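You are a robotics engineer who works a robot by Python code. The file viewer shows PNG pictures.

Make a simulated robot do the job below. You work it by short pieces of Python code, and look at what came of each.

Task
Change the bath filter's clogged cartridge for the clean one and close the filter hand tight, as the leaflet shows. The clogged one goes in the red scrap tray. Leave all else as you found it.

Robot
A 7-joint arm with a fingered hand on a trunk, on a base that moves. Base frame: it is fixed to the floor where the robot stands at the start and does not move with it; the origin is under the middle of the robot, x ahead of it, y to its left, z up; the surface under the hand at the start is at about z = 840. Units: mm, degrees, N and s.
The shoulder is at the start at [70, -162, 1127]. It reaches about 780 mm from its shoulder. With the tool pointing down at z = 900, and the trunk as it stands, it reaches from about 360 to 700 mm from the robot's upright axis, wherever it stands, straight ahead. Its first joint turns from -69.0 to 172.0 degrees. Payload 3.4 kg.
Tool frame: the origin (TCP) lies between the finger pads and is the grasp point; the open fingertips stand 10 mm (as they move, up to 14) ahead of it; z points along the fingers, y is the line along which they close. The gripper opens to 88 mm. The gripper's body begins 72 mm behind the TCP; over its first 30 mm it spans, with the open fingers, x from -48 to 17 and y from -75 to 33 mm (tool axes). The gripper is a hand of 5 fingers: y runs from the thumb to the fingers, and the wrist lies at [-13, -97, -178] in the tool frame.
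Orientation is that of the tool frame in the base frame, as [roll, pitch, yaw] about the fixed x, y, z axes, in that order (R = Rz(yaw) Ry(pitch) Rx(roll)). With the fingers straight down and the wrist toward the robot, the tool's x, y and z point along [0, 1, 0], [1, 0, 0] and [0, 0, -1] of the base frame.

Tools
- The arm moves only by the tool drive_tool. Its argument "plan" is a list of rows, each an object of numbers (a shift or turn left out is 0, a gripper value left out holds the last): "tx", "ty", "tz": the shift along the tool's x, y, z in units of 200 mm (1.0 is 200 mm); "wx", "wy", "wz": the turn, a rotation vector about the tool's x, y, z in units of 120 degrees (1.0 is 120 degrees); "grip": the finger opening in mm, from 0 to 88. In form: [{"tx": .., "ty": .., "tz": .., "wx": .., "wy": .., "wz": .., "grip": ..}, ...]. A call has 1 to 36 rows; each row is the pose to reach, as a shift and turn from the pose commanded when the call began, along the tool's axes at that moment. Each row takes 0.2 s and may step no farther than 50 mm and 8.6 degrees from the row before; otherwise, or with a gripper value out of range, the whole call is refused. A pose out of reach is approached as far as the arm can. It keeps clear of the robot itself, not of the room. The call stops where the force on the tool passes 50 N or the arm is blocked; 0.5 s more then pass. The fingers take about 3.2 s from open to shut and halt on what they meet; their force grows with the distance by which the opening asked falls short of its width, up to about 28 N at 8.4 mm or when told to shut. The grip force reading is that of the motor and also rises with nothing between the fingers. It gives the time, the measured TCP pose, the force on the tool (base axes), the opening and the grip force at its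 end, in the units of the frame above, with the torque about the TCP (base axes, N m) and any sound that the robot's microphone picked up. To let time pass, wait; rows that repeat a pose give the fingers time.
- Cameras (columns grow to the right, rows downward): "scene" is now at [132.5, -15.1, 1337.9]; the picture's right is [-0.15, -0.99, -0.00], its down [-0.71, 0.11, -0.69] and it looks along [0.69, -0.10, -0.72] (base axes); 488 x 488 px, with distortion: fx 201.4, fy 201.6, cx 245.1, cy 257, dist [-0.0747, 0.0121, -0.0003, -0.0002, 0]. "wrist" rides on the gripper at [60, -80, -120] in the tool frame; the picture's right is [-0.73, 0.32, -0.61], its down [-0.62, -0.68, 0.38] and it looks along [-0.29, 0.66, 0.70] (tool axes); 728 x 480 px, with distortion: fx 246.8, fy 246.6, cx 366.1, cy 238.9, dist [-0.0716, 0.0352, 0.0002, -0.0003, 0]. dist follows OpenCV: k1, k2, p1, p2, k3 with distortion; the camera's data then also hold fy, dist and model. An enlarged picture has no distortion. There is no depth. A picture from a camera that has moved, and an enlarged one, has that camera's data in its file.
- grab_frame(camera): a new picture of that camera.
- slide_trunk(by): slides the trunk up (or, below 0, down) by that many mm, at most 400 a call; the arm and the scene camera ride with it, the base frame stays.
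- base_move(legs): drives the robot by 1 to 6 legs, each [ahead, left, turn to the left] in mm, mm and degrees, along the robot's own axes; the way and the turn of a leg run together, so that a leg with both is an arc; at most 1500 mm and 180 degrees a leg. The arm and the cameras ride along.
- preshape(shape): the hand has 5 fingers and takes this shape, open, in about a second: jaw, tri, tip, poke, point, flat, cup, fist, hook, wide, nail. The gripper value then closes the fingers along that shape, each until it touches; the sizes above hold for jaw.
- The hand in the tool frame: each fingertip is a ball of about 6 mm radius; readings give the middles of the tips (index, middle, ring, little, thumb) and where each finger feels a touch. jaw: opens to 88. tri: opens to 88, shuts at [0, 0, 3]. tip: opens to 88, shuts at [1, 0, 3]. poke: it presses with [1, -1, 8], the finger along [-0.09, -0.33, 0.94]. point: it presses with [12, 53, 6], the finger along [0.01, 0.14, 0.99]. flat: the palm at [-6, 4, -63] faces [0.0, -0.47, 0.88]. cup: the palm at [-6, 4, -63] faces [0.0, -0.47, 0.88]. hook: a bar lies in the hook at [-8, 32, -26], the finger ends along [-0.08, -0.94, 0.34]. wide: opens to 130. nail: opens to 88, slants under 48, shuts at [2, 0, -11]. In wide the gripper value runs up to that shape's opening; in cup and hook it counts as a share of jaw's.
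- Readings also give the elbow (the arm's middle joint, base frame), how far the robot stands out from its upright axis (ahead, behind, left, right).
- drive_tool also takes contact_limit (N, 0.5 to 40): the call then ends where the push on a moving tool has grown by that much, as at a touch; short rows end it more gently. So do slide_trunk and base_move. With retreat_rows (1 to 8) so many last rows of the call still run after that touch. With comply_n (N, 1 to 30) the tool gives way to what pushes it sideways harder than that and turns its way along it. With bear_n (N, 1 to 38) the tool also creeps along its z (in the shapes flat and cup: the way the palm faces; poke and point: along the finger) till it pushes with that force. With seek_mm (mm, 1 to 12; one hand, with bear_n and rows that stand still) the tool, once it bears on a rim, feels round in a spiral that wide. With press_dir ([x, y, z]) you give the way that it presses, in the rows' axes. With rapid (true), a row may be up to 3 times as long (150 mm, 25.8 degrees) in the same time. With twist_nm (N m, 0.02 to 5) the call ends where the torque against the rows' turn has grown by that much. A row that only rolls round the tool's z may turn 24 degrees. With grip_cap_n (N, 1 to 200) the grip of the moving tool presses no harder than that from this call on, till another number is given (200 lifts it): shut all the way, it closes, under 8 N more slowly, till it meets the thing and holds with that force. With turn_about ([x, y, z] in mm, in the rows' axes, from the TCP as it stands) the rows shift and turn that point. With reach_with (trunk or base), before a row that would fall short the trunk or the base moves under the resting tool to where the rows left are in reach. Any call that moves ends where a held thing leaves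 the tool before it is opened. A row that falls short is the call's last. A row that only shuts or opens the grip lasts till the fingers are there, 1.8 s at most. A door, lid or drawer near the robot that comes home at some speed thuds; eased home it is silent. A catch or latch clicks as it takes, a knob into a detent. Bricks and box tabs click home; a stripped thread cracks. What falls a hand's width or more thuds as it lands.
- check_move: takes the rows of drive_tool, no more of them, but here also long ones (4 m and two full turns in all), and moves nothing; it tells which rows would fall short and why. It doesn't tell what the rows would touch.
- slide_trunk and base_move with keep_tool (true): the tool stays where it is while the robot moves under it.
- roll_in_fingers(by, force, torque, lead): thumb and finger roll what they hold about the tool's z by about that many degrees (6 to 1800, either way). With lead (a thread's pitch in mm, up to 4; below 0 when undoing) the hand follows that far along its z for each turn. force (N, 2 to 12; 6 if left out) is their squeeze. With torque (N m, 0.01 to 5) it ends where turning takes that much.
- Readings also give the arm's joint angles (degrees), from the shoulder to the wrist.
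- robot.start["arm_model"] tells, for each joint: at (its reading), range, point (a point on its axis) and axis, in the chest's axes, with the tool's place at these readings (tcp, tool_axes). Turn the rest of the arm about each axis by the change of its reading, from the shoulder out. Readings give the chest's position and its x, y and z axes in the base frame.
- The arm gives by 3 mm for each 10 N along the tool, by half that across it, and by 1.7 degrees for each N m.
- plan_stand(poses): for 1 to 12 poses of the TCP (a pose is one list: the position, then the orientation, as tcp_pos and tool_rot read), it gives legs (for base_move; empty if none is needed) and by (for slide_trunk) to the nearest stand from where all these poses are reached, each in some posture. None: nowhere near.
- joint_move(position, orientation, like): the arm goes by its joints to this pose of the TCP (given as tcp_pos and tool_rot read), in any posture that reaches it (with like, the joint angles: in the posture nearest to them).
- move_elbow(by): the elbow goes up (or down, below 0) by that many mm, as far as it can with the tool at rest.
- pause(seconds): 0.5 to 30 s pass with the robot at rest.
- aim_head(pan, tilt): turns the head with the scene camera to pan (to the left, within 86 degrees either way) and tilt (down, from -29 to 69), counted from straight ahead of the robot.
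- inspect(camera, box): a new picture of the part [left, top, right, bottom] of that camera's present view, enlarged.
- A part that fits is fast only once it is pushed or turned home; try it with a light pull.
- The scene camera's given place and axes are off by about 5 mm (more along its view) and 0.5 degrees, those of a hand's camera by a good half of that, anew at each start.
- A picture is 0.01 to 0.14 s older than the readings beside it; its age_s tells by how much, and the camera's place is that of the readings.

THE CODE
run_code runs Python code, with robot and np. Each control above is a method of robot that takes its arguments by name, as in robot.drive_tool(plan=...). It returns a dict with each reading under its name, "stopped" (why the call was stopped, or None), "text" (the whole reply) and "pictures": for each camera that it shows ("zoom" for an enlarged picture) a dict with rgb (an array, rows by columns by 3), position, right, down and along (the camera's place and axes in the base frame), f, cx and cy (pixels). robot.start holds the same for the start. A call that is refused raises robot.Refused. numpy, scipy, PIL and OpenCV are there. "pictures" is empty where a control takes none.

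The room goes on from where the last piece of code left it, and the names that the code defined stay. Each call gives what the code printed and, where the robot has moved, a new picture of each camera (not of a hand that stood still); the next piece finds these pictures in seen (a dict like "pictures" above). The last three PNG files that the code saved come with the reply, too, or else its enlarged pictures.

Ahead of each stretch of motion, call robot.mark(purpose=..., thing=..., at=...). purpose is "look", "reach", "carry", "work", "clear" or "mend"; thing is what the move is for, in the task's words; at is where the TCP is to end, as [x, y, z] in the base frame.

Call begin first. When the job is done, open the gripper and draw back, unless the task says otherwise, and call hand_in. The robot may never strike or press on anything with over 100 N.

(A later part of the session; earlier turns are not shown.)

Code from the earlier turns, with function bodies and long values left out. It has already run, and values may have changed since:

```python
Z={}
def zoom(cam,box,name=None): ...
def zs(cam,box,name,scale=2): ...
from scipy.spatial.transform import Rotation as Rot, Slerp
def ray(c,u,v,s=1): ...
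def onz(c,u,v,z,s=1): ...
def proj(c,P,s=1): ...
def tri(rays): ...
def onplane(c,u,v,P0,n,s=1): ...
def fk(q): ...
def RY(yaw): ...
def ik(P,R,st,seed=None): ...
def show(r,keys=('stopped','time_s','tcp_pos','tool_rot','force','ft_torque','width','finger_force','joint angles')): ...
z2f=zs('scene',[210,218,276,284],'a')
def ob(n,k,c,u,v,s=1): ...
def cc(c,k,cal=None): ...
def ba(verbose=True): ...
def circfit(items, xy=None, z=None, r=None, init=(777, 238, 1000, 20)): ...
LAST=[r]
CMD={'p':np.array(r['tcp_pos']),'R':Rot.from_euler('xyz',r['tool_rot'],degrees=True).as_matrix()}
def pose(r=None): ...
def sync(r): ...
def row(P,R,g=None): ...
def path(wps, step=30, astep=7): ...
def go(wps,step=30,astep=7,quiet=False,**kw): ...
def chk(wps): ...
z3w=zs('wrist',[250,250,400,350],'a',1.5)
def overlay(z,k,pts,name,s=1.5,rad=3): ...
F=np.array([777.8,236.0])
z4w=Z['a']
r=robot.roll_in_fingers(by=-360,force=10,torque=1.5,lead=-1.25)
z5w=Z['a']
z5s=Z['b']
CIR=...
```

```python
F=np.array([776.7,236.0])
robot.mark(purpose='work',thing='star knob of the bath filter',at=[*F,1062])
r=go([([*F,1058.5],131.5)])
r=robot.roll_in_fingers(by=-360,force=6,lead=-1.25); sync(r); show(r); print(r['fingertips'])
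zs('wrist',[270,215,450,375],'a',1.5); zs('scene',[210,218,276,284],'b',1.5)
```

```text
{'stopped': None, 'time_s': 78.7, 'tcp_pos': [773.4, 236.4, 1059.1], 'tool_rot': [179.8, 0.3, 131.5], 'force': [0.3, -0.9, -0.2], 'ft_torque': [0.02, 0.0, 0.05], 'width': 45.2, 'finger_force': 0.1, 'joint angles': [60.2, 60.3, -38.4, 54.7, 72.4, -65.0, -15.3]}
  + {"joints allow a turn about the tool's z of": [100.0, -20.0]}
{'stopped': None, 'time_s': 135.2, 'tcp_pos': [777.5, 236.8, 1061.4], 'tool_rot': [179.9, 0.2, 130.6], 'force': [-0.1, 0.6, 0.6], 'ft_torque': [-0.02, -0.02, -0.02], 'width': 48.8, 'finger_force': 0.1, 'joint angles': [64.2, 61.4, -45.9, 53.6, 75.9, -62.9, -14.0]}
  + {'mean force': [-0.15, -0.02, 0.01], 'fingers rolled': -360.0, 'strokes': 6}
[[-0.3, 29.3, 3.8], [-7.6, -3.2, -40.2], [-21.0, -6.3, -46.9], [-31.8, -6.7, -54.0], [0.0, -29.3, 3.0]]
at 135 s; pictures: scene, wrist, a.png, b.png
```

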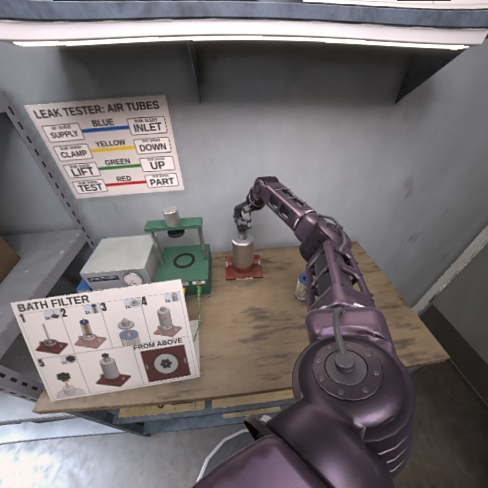

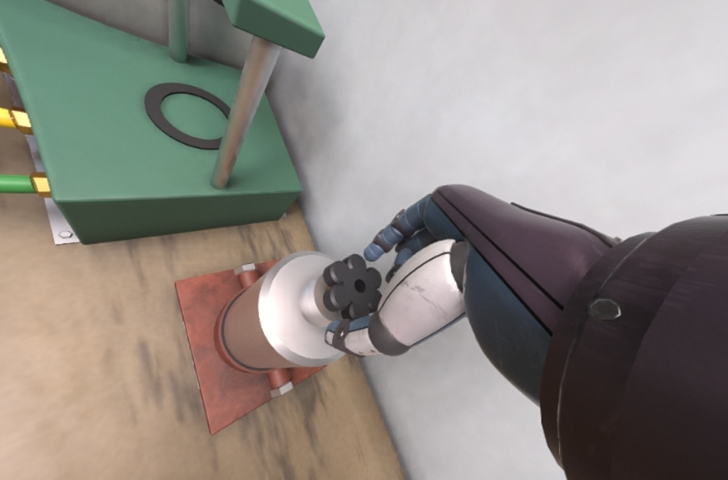

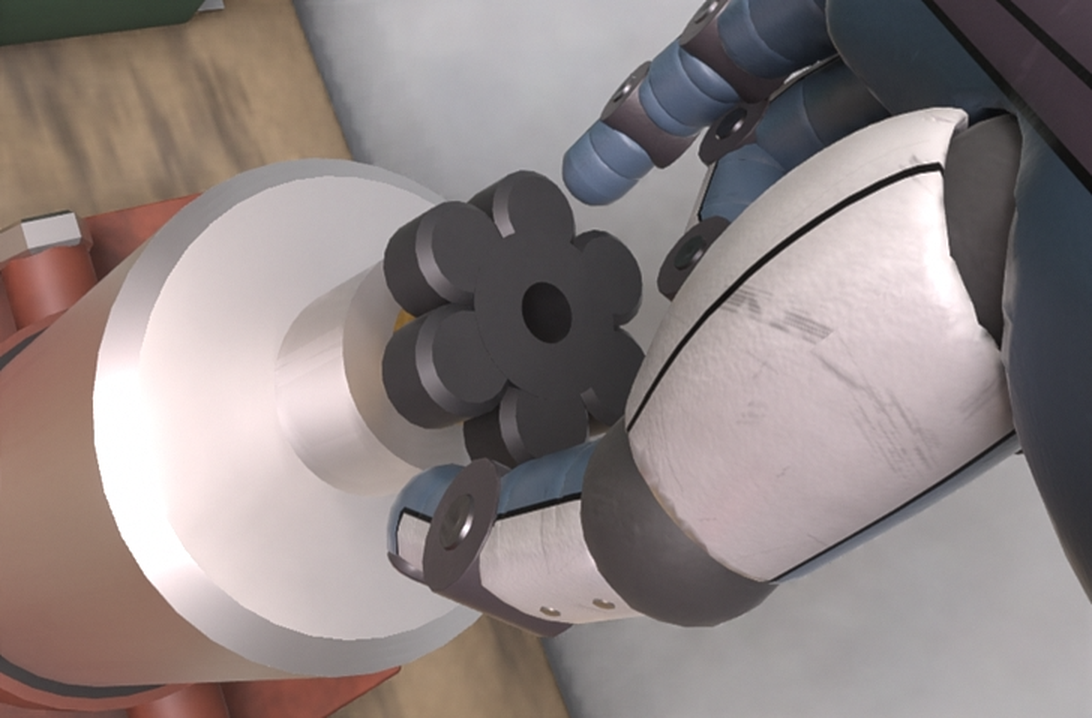

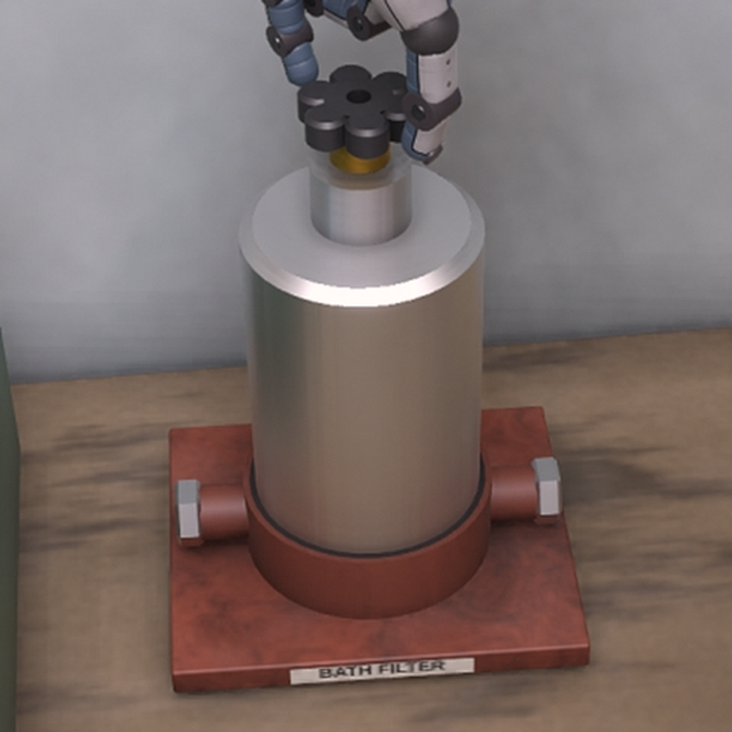

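```python
import time
def cmd_pose(n=16):
    # the commanded pose, from check_move's fingertip forecast (moves nothing)
    import re,ast
    T=np.array(LAST[0]['fingertips']);rng=np.random.default_rng(0);A=[];B=[]
    for i in range(n):
        t=rng.uniform(-60,60,3)
        s=robot.check_move(plan=[dict(tx=t[0]/200,ty=t[1]/200,tz=t[2]/200)])['text']
        A.append(T+t);B.append(np.array(ast.literal_eval(s.split('(base frame): ')[1].split('\n')[0])))
    A=np.concatenate(A);B=np.concatenate(B)
    R=Rot.align_vectors(B-B.mean(0),A-A.mean(0))[0]
    return B.mean(0)-R.apply(A.mean(0)),R
t0=time.time()
r=robot.roll_in_fingers(by=-1080,force=6,lead=-1.1); sync(r); show(r); print(r['fingertips'], time.time()-t0)
zs('wrist',[270,215,450,375],'a',1.5); zs('scene',[210,218,276,284],'b',1.5)
```

```text
{'stopped': 'the grip shut on nothing', 'time_s': 195.4, 'tcp_pos': [780.1, 237.1, 1073.0], 'tool_rot': [180.0, 0.0, 130.0], 'force': [0.0, 0.4, -0.3], 'ft_torque': [0.01, 0.02, -0.01], 'width': 3.2, 'finger_force': 0.0, 'joint angles': [67.1, 61.2, -47.7, 52.6, 76.0, -64.1, -13.8]}
  + {'fingers rolled': -420.0, 'strokes': 7}
[[1.0, 8.2, 4.0], [-7.6, -3.2, -40.2], [-21.0, -5.9, -45.9], [-29.9, -6.6, -52.6], [0.3, -8.2, 2.7]] 30.95091152191162
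at 195 s; pictures: scene, wrist, a.png, b.png
```

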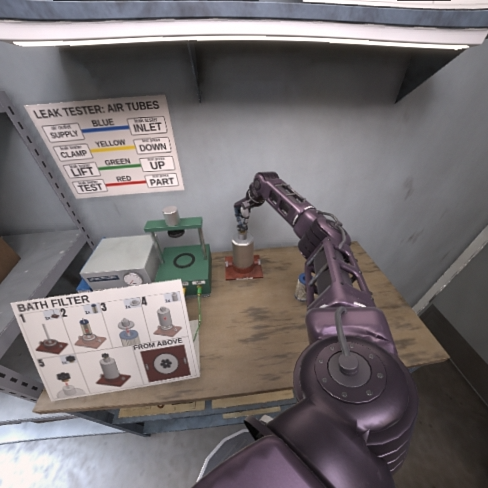

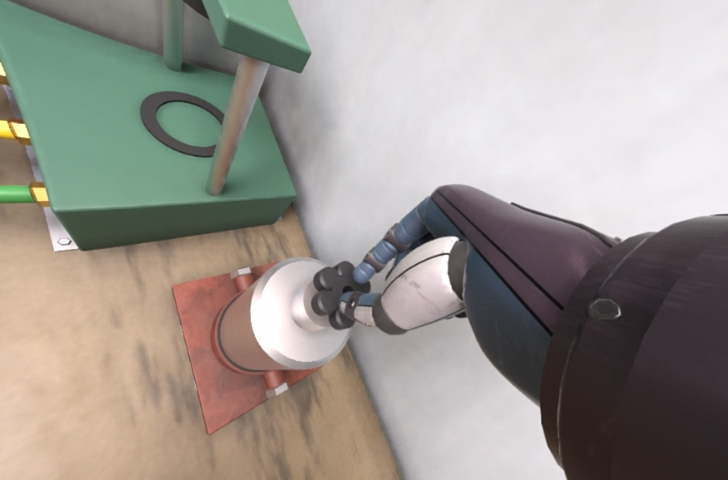

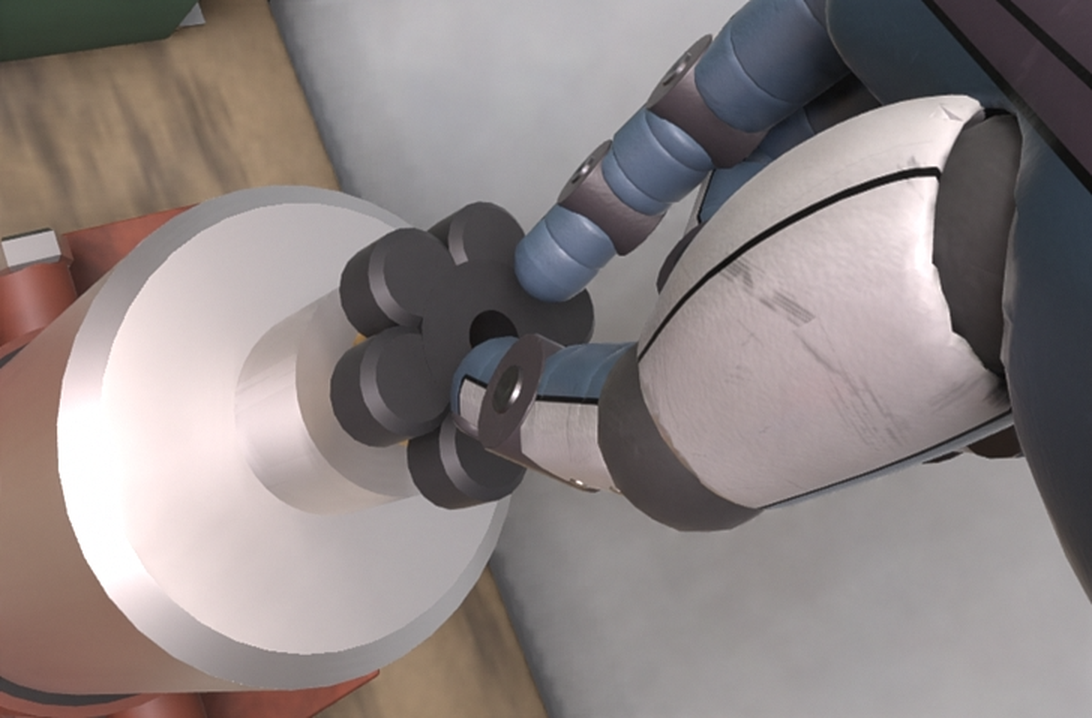

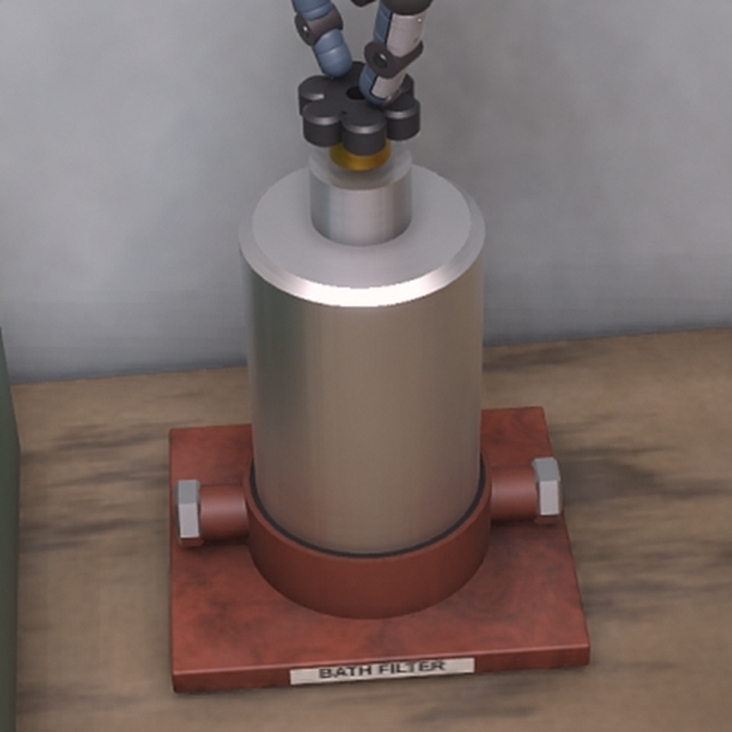

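```python
c=cc(Z['a'],'w'); K=onz(c,492,333,1064,1.5); print(K)
for u,v in [(421,325),(457,263),(452,410)]:
    d=onz(c,u,v,1064,1.5)-K; print(round(np.hypot(*d[:2]),1),round(np.degrees(np.arctan2(d[1],d[0])),1))
print(circfit([(c,[(102,425),(140,290),(215,220),(295,203),(370,222),(130,540),(215,628),(315,654),(400,632),(470,560)],1.5)],r=39,init=(777,238,1010,39)))
t0=time.time();p,R=cmd_pose(); print(p,R.as_euler('xyz',degrees=True),time.time()-t0)
```

```text
[ 777.21  236.16 1064.  ]
11.8 159.4
11.3 99.4
13.4 -142.8
(array([ 777.6 ,  235.07, 1009.84,   39.  ]), array([-0.34,  0.21,  0.81,  0.22, -0.93, -0.3 , -0.29,  0.04,  0.54, -0.03]))
[ 780.2   237.01 1073.2 ] [-179.98    0.17  130.16] 1.7121620178222656
at 195 s; pictures: scene, wrist
```

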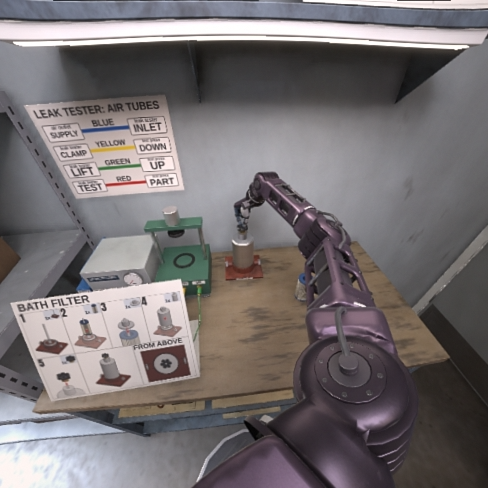

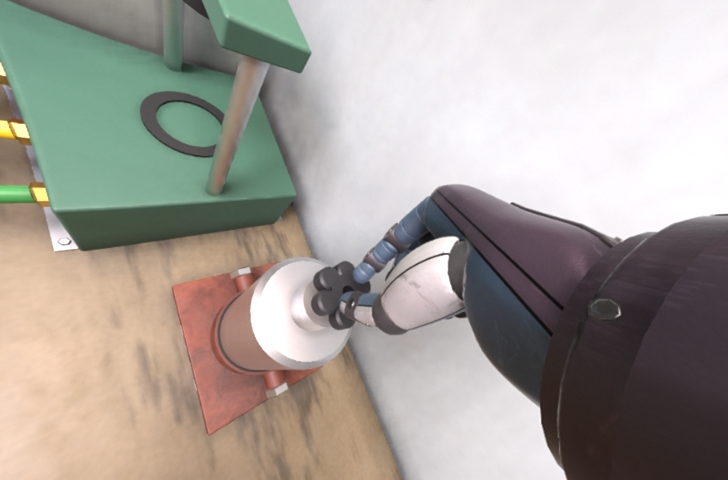

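```python
def resync():
    p,R=cmd_pose(); CMD['p']=p; CMD['R']=R.as_matrix()
resync()
F=np.array([777.0,236.0])
chk([([*F,1060],68),([*F,1060],143),([*F,1060],83),([*F,1060],23),([*F,1060],143)])
robot.mark(purpose='mend',thing='star knob of the bath filter',at=[*F,1060])
r=go([([780,237,1075],130,54),([*F,1075],68,54)],astep=7,quiet=True); print(r['width'])
r=go([([*F,1060],68,54,8)])
zs('wrist',[270,215,450,375],'a',1.5); zs('scene',[210,218,276,284],'b',1.5)
```

```text
every row is in reach
fingertips at the last pose, as now bent (base frame): [[781.0, 243.0, 1056.0], [782.0, 229.0, 1100.0], [790.0, 219.0, 1106.0], [797.0, 213.0, 1112.0], [772.0, 229.0, 1057.0]]
56.0
{'stopped': None, 'time_s': 198.7, 'tcp_pos': [777.7, 237.7, 1059.7], 'tool_rot': [-179.9, -0.2, 68.1], 'force': [0.0, 0.6, 0.0], 'ft_torque': [-0.02, 0.02, 0.01], 'width': 56.0, 'finger_force': 0.1, 'joint angles': [77.2, 58.0, -72.7, 62.7, 46.6, -78.7, 70.4]}
  + {"joints allow a turn about the tool's z of": [40.0, -80.0]}
at 199 s; pictures: scene, wrist, a.png, b.png
```

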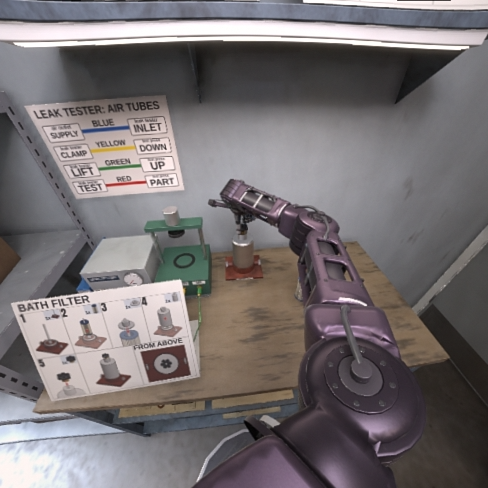

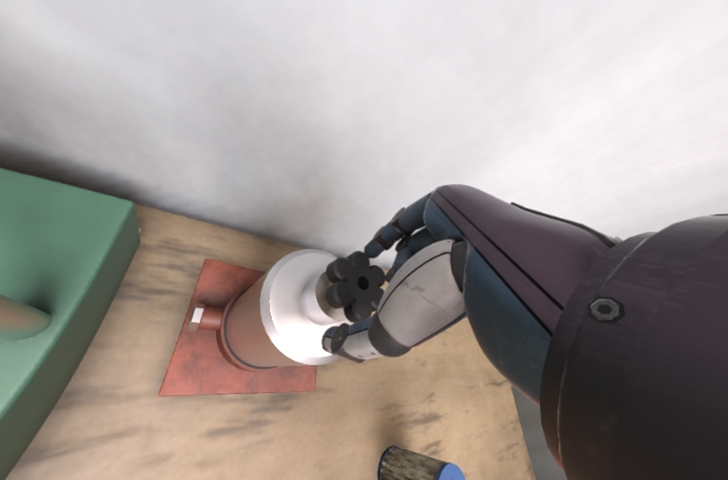

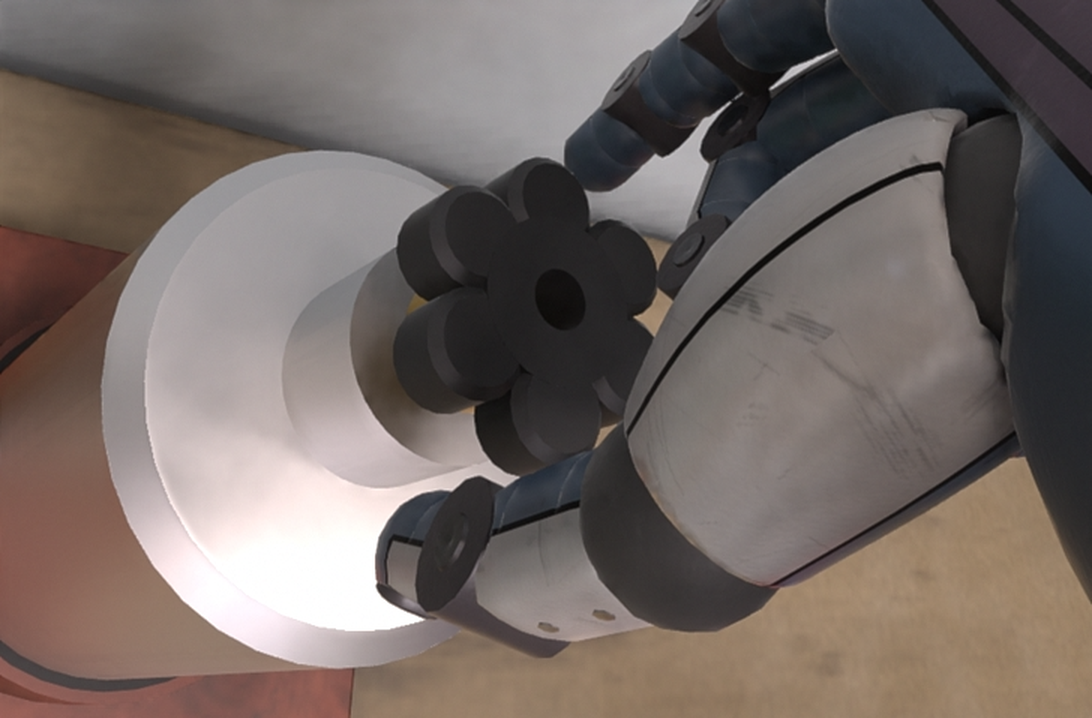

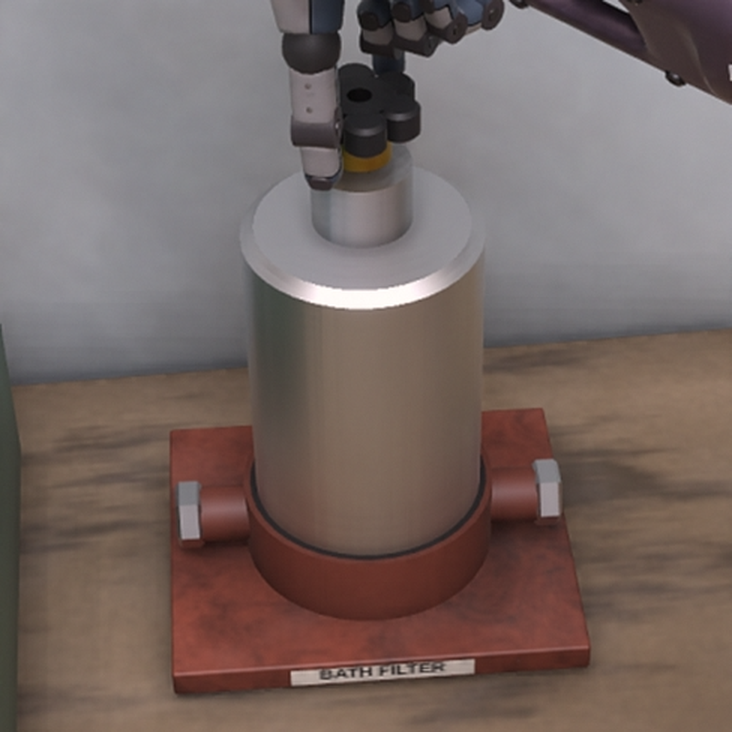

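```python
robot.mark(purpose='work',thing='star knob of the bath filter',at=[*F,1062])
r=go([([*F,1060],68,0)],grip_cap_n=14); print(r['fingertips'])
r=go([([*F,1062],143,0)],astep=8.4); print(r['fingertips'])
zs('wrist',[270,215,450,375],'a',1.5); zs('scene',[210,218,276,284],'b',1.5)
```

```text
{'stopped': None, 'time_s': 200.9, 'tcp_pos': [776.9, 236.7, 1060.1], 'tool_rot': [-180.0, -0.2, 68.0], 'force': [0.7, 0.4, 0.0], 'ft_torque': [-0.03, -0.02, -0.04], 'width': 29.5, 'finger_force': 13.8, 'joint angles': [77.2, 58.1, -72.7, 62.7, 46.5, -78.7, 70.5]}
  + {'mean force': [0.36, 0.01, 0.03], 'touch': [[0.7, 18.8, 4.3], None, None, None, [-0.7, -16.7, 2.1]], "joints allow a turn about the tool's z of": [40.0, -80.0]}
[[0.8, 22.1, 3.1], [-8.3, -3.3, -45.1], [-20.7, -6.0, -50.6], [-30.0, -7.2, -55.6], [0.4, -21.4, 1.5]]
{'stopped': None, 'time_s': 203.1, 'tcp_pos': [778.6, 235.9, 1061.6], 'tool_rot': [179.9, -0.3, 143.1], 'force': [1.6, -2.2, -2.1], 'ft_torque': [-0.02, -0.03, -0.04], 'width': 28.1, 'finger_force': 13.7, 'joint angles': [73.8, 60.3, -61.0, 42.5, 94.3, -62.7, -35.5]}
  + {'touch': [[0.8, 19.4, 4.6], None, None, None, [0.2, -17.8, 2.4]], "joints allow a turn about the tool's z of": [110.0, -10.0]}
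[[1.6, 20.6, 4.5], [-8.0, -1.6, -48.9], [-21.1, -5.7, -54.5], [-31.1, -6.1, -58.7], [0.7, -21.5, 1.8]]
at 203 s; pictures: scene, wrist, a.png, b.png
```

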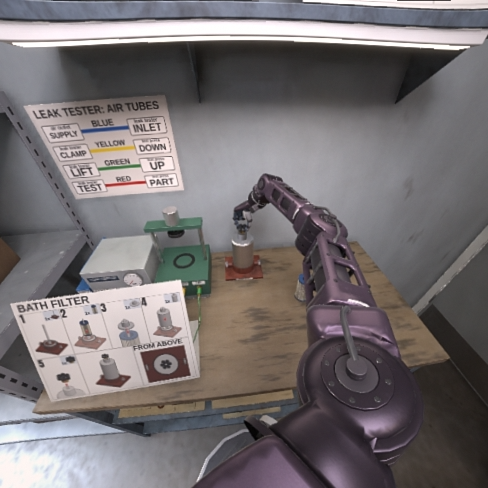

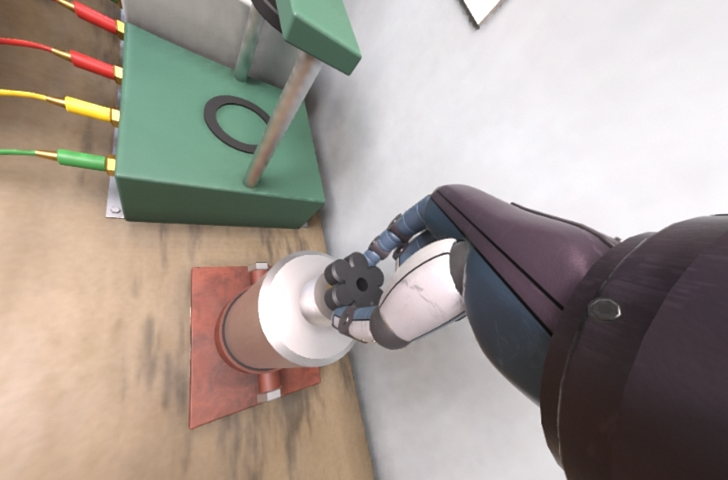

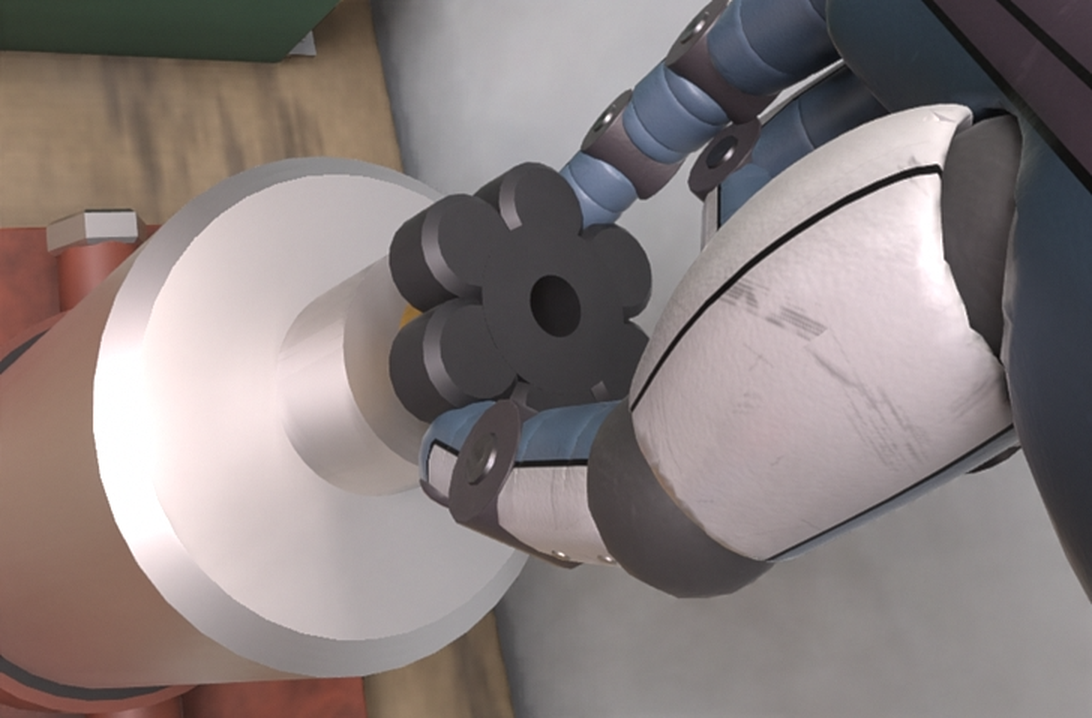

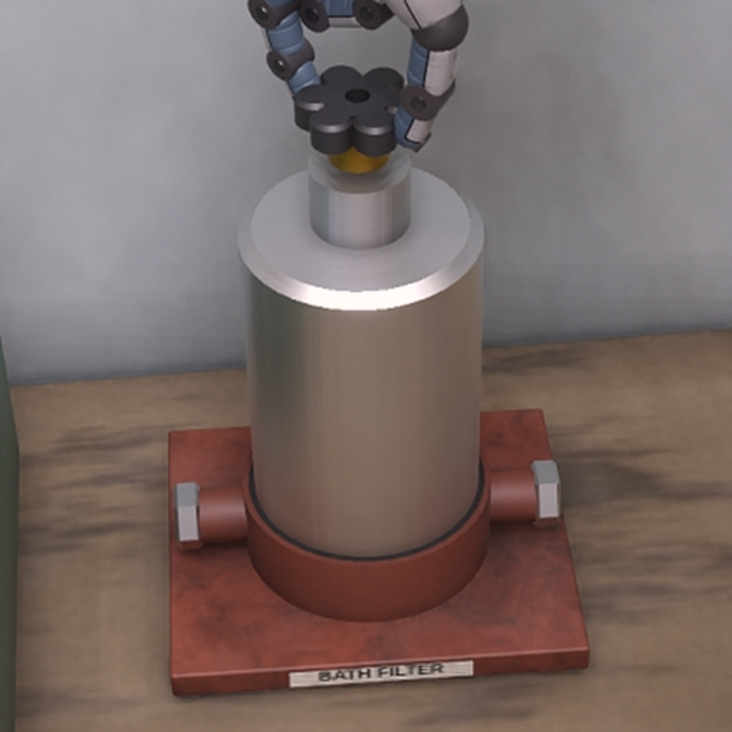

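```python
KZ=1060.3; turned=0
def undo_stroke():
    global KZ,turned
    p=CMD['p'].copy()
    rows,_,_=path([(p,143,56)])
    for y in np.linspace(143,23,9)[1:]: rows.append(row([*F,KZ],RY(y),56))
    rows.append(row([*F,KZ],RY(23),0))
    n=10
    for i in range(1,n+1): rows.append(row([*F,KZ+0.4*i/n+(1.0 if i==n-1 else 2.2 if i==n else 0)],RY(23+120*i/n),0))
    r=robot.drive_tool(plan=rows); LAST[0]=r
    CMD['p']=np.array([*F,KZ+2.6]);CMD['R']=RY(143)
    if r['stopped']: resync()
    KZ+=0.4; turned+=120
    print(turned,r['stopped'],r['time_s'],r['tcp_pos'],r['tool_rot'],r['force'],r['ft_torque'],r['width'],r.get('touch'),[k for k in r if k not in robot.start])
    return r
try:
    r=undo_stroke()
except robot.Refused as e: print(e)
zs('wrist',[270,215,450,375],'a',1.5); zs('scene',[210,218,276,284],'b',1.5)
```

```text
120 None 209.2 [780.6, 234.3, 1059.9] [179.8, 0.4, 143.2] [3.9, -2.3, -4.6] [-0.07, -0.01, 0.0] 31.6 [[-0.3, 18.4, 3.2], None, None, None, [-2.2, -19.8, 2.6]] ['touch', "joints allow a turn about the tool's z of"]
at 209 s; pictures: scene, wrist, a.png, b.png
```

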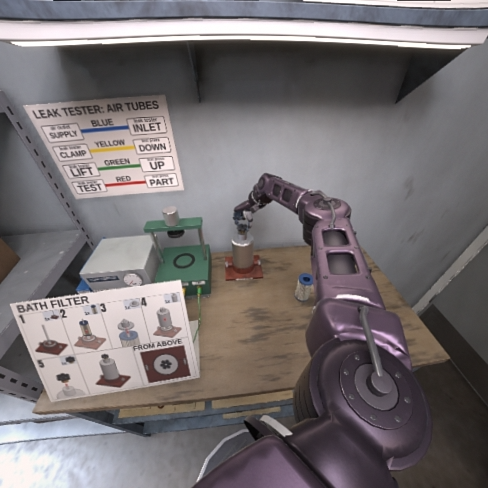

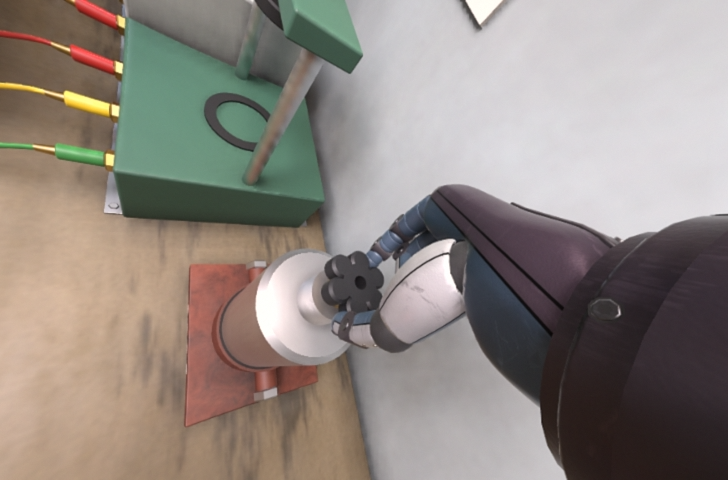

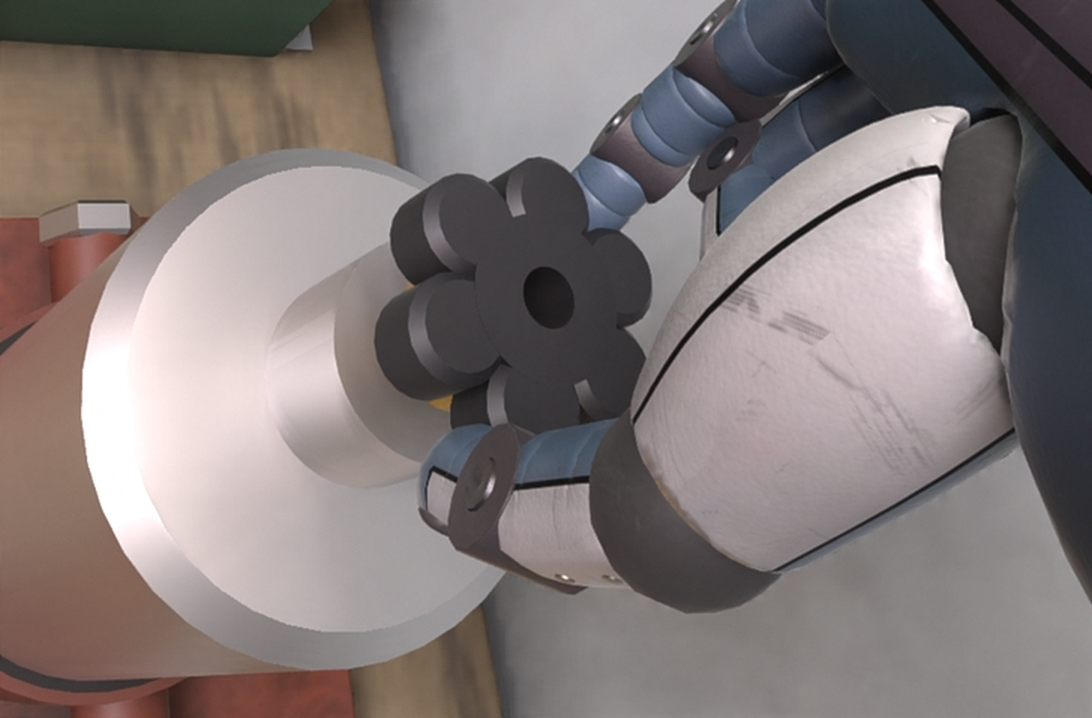

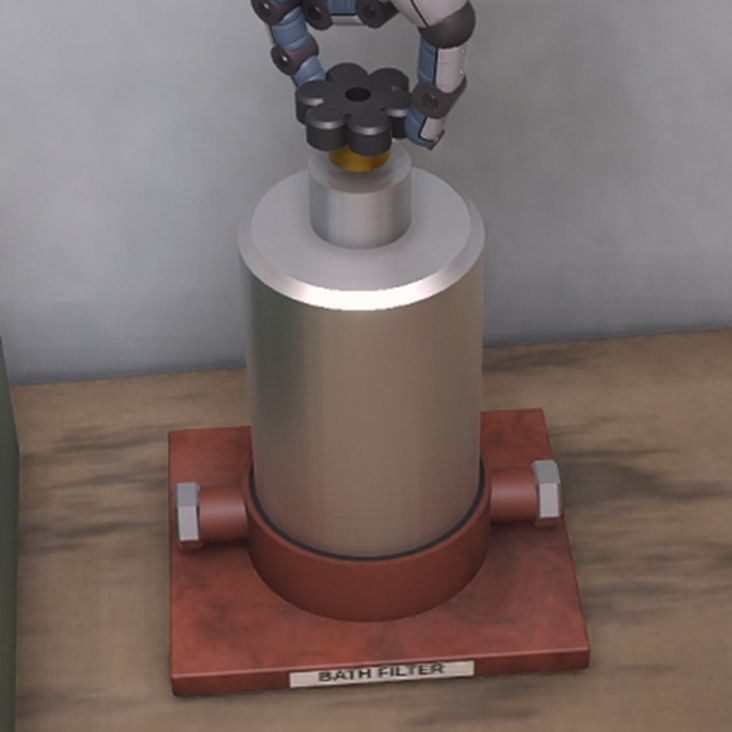

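```python
print(r['joint angles'],r['elbow'],r["joints allow a turn about the tool's z of"]);p,R=cmd_pose();print(p,R.as_euler('xyz',degrees=True))
c=cc(Z['a'],'w'); K=onz(c,549,297,1064.5,1.5); print(K)
for u,v in [(476,272),(513,216),(588,233),(618,327),(503,361)]:
    d=onz(c,u,v,1064.5,1.5)-K; print(round(np.hypot(*d[:2]),1),round((np.degrees(np.arctan2(d[1],d[0]))+90)%60+120,1))
```

```text
[91.3, 62.1, -100.4, 43.4, 119.0, -52.6, -38.7] [476.3, 79.8, 1264.6] [110.0, -10.0]
[ 777.39  236.63 1063.15] [179.79   0.07 142.98]
[ 776.62  235.47 1064.5 ]
12.0 132.9
12.1 138.7
13.1 135.3
12.4 128.6
12.5 131.5
at 209 s; pictures: scene, wrist
```

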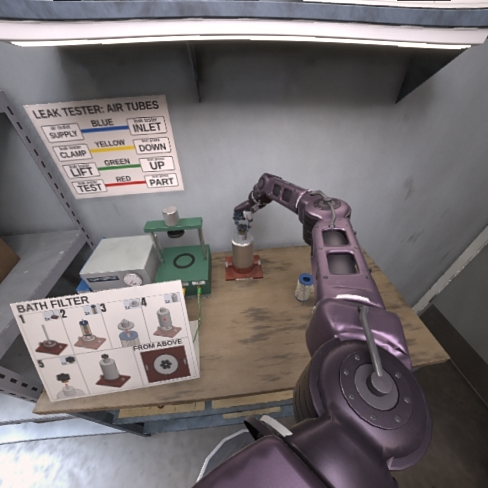

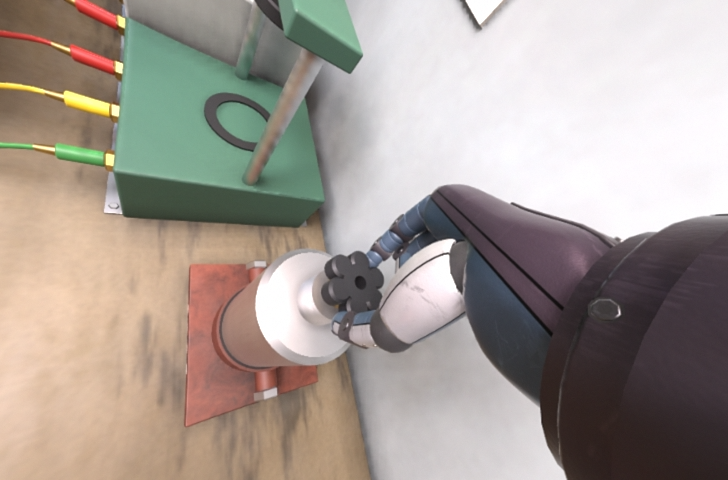

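```python
resync()
def yawof(R): return Rot.from_matrix(R).as_euler('xyz',degrees=True)[2]
def send(rows,p,R,**kw):
    r=robot.drive_tool(plan=rows,**kw); LAST[0]=r; CMD['p']=np.array(p,float);CMD['R']=R
    if r['stopped'] or 'bear_n' in kw or 'comply_n' in kw: resync()
    return r
def brief(r,*a): print(*a,r['stopped'],r['time_s'],r['tcp_pos'],r['tool_rot'],'F',r['force'],'T',r['ft_torque'],'w',r['width'],{k:r[k] for k in r if k not in robot.start and k not in('touch',"joints allow a turn about the tool's z of")})
def back(y0,z,op=54):
    y=yawof(CMD['R']); rows=[row(CMD['p'],CMD['R'],op)]
    n=int(np.ceil(abs(y-y0)/14))
    for a in np.linspace(y,y0,n+1)[1:]: rows.append(row([*F,z],RY(a),op))
    return send(rows,[*F,z],RY(y0))
def undo_stroke(y0,y1):
    global KZ,turned
    r=back(y0,KZ); brief(r,'  back')
    rows=[row([*F,KZ],RY(y0),0)]
    n=int(np.ceil((y1-y0)/12)); dz=1.25*(y1-y0)/360
    for i in range(1,n+1): rows.append(row([*F,KZ+dz*i/n+(1.0 if i==n-1 else 2.5 if i==n else 0)],RY(y0+(y1-y0)*i/n),0))
    KZ+=dz; turned+=y1-y0
    r=send(rows,[*F,KZ+2.5],RY(y1)); brief(r,turned); return r
r=undo_stroke(73,147)
if r['force'][2]<-1.5: r=undo_stroke(27,147)
print(r['joint angles'])
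zs('wrist',[270,215,450,375],'a',1.5); zs('scene',[210,218,276,284],'b',1.5)
```

```text
Traceback (most recent call last):
  File "code28", line 22, in <module>
    r=undo_stroke(73,147)
  File "code28", line 16, in undo_stroke
    r=back(y0,KZ); brief(r,'  back')
  File "code28", line 13, in back
    return send(rows,[*F,z],RY(y0))
  File "code28", line 5, in send
    r=robot.drive_tool(plan=rows,**kw); LAST[0]=r; CMD['p']=np.array(p,float);CMD['R']=R
Refused: row 2 steps farther than a row can; nothing moved
at 209 s; pictures: scene, wrist
```

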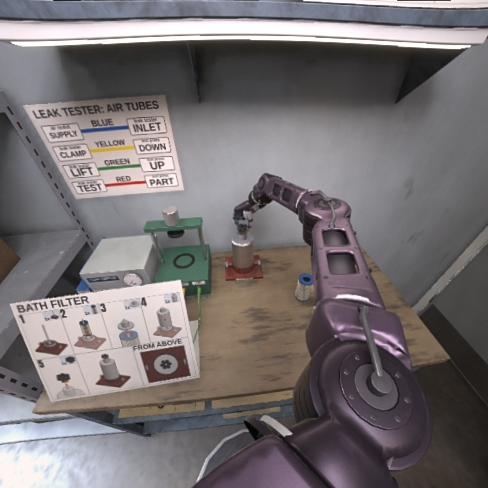

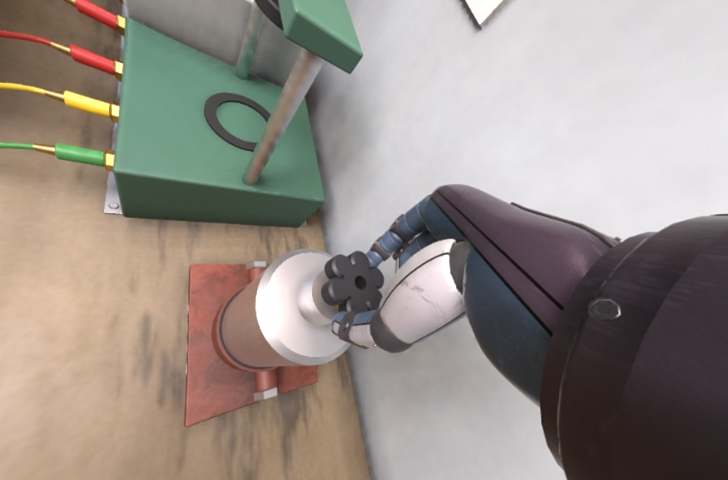

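```python
CMD['R']=RY(143)
r=undo_stroke(73,147)
if r['force'][2]<-1.5: r=undo_stroke(27,147)
print(r['joint angles'])
zs('wrist',[270,215,450,375],'a',1.5); zs('scene',[210,218,276,284],'b',1.5)
```

```text
Traceback (most recent call last):
  File "code29", line 3, in <module>
    r=undo_stroke(73,147)
  File "code28", line 16, in undo_stroke
    r=back(y0,KZ); brief(r,'  back')
  File "code28", line 13, in back
    return send(rows,[*F,z],RY(y0))
  File "code28", line 5, in send
    r=robot.drive_tool(plan=rows,**kw); LAST[0]=r; CMD['p']=np.array(p,float);CMD['R']=R
Refused: row 2 steps farther than a row can; nothing moved
at 209 s; pictures: scene, wrist
```

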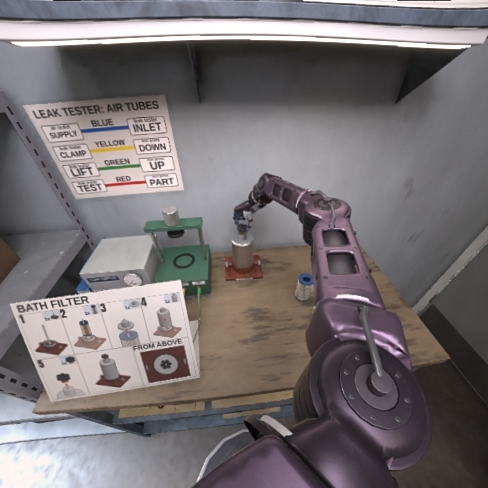

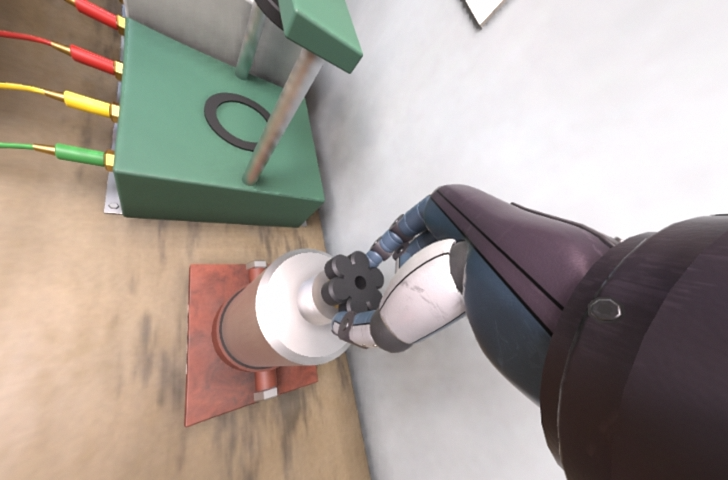

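```python
def back(y0,z,op=54):
    y=yawof(CMD['R']); p=CMD['p'].copy(); rows=[row(p,CMD['R'],op)]
    n=int(np.ceil(abs(y-y0)/14))
    for t in np.linspace(0,1,n+1)[1:]: rows.append(row(p+(np.r_[F,z]-p)*t,RY(y+(y0-y)*t),op))
    return send(rows,[*F,z],RY(y0))
r=undo_stroke(73,147)
if r['force'][2]<-1.5: r=undo_stroke(27,147)
print(r['joint angles'])
zs('wrist',[270,215,450,375],'a',1.5); zs('scene',[210,218,276,284],'b',1.5)
```

```text
back None 213.1 [775.9, 236.2, 1061.2] [-179.9, -0.1, 72.7] F [-0.2, 0.8, 0.6] T [-0.03, 0.0, -0.03] w 53.4 {}
194 None 216.4 [777.9, 235.2, 1062.4] [179.7, -0.1, 146.9] F [0.4, -0.7, -6.4] T [-0.04, 0.02, -0.06] w 30.6 {}
  back None 220.7 [777.9, 235.7, 1061.2] [-179.6, -0.3, 27.1] F [0.3, 0.9, -0.6] T [0.01, -0.03, 0.03] w 56.5 {}
314 None 224.5 [778.5, 236.4, 1060.0] [179.9, -0.5, 147.0] F [2.5, 2.0, -5.2] T [0.04, 0.0, -0.04] w 28.9 {}
[89.4, 60.2, -96.7, 38.0, 121.5, -57.1, -45.9]
at 225 s; pictures: scene, wrist, a.png, b.png
```

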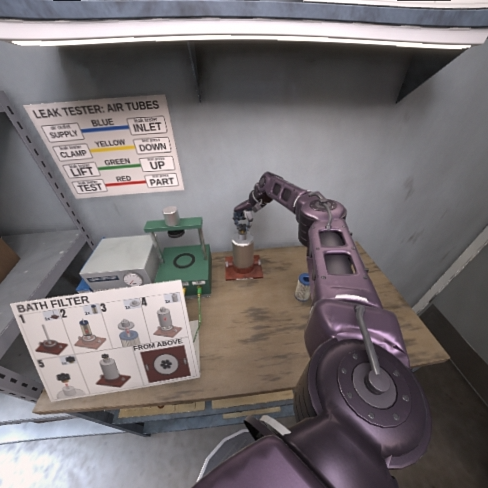

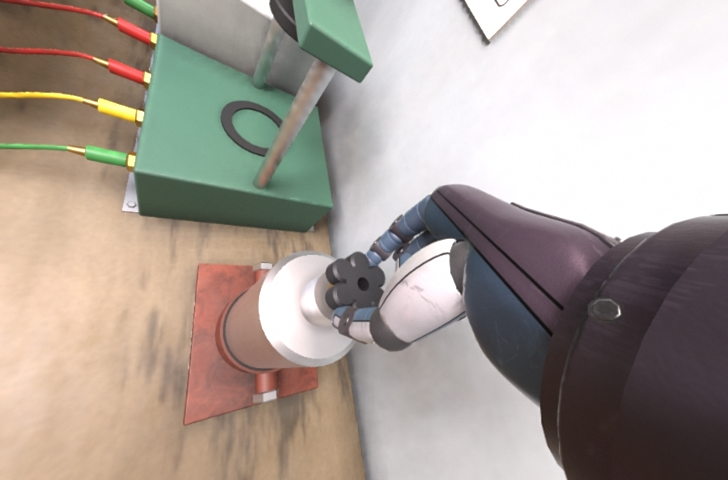

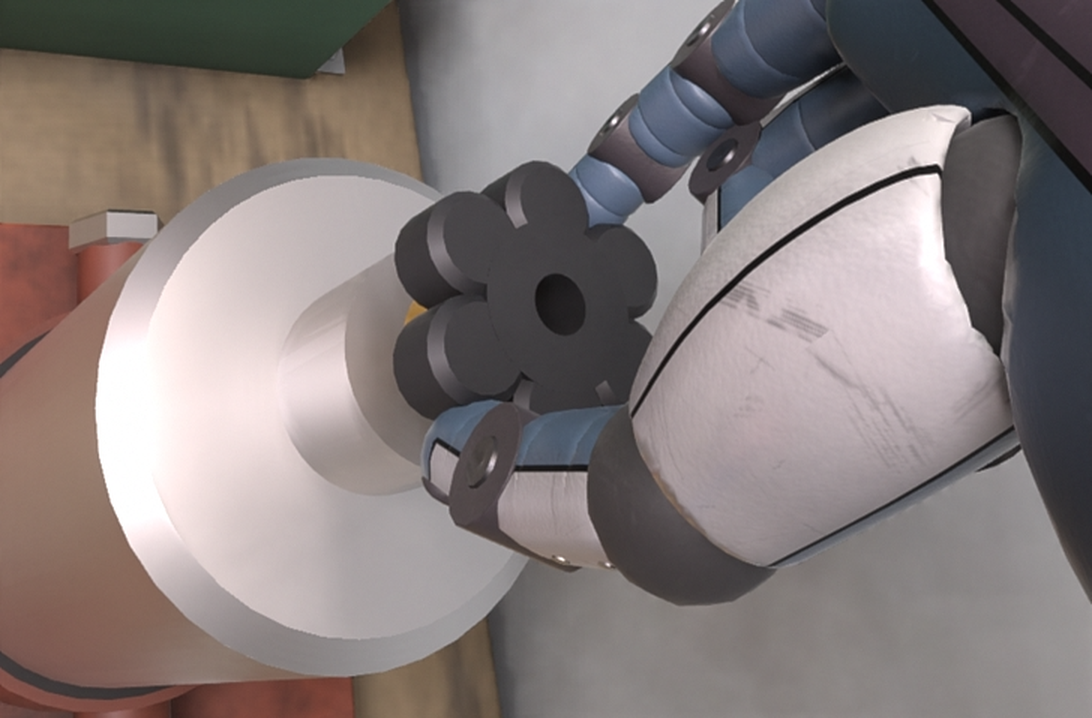

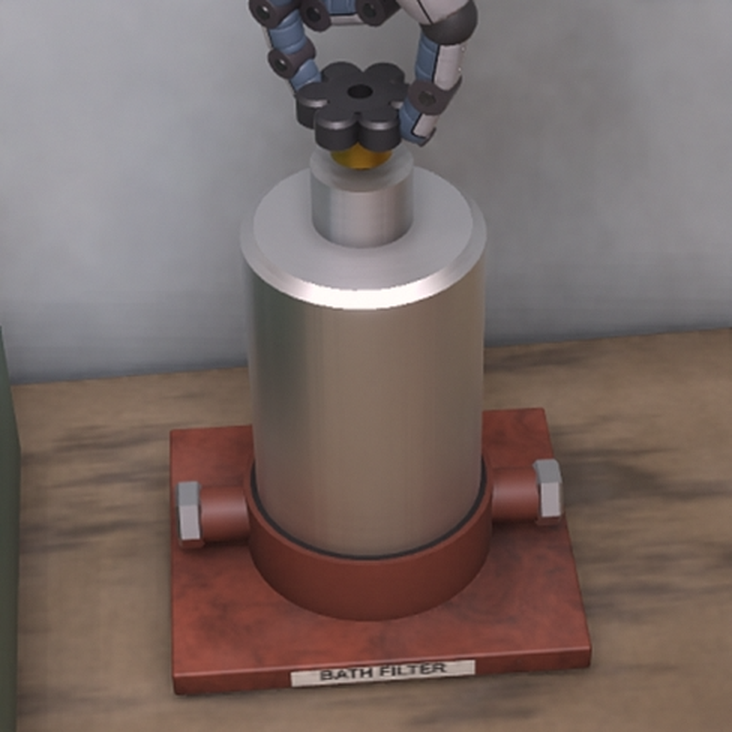

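```python
robot.mark(purpose='work',thing='star knob of the bath filter',at=[*F,1066])
for i in range(6):
    r=undo_stroke(27,147)
    if r['stopped'] or r['force'][2]>-2.2 or r['width']>33 or r['width']<24: break
print(r['joint angles'],KZ)
zs('wrist',[270,215,450,375],'a',1.5); zs('scene',[210,218,276,284],'b',1.5)
```

```text
back None 229.2 [776.5, 235.3, 1061.5] [-179.7, -0.3, 26.8] F [-0.5, 0.1, -0.4] T [0.0, -0.01, 0.0] w 54.7 {}
434 None 232.9 [778.4, 237.7, 1064.3] [179.8, -0.3, 146.9] F [1.2, 0.9, -0.6] T [0.01, -0.03, -0.01] w 28.6 {}
[89.1, 60.0, -95.3, 37.6, 120.2, -57.6, -45.5] 1061.7902777777779
at 233 s; pictures: scene, wrist, a.png, b.png
```

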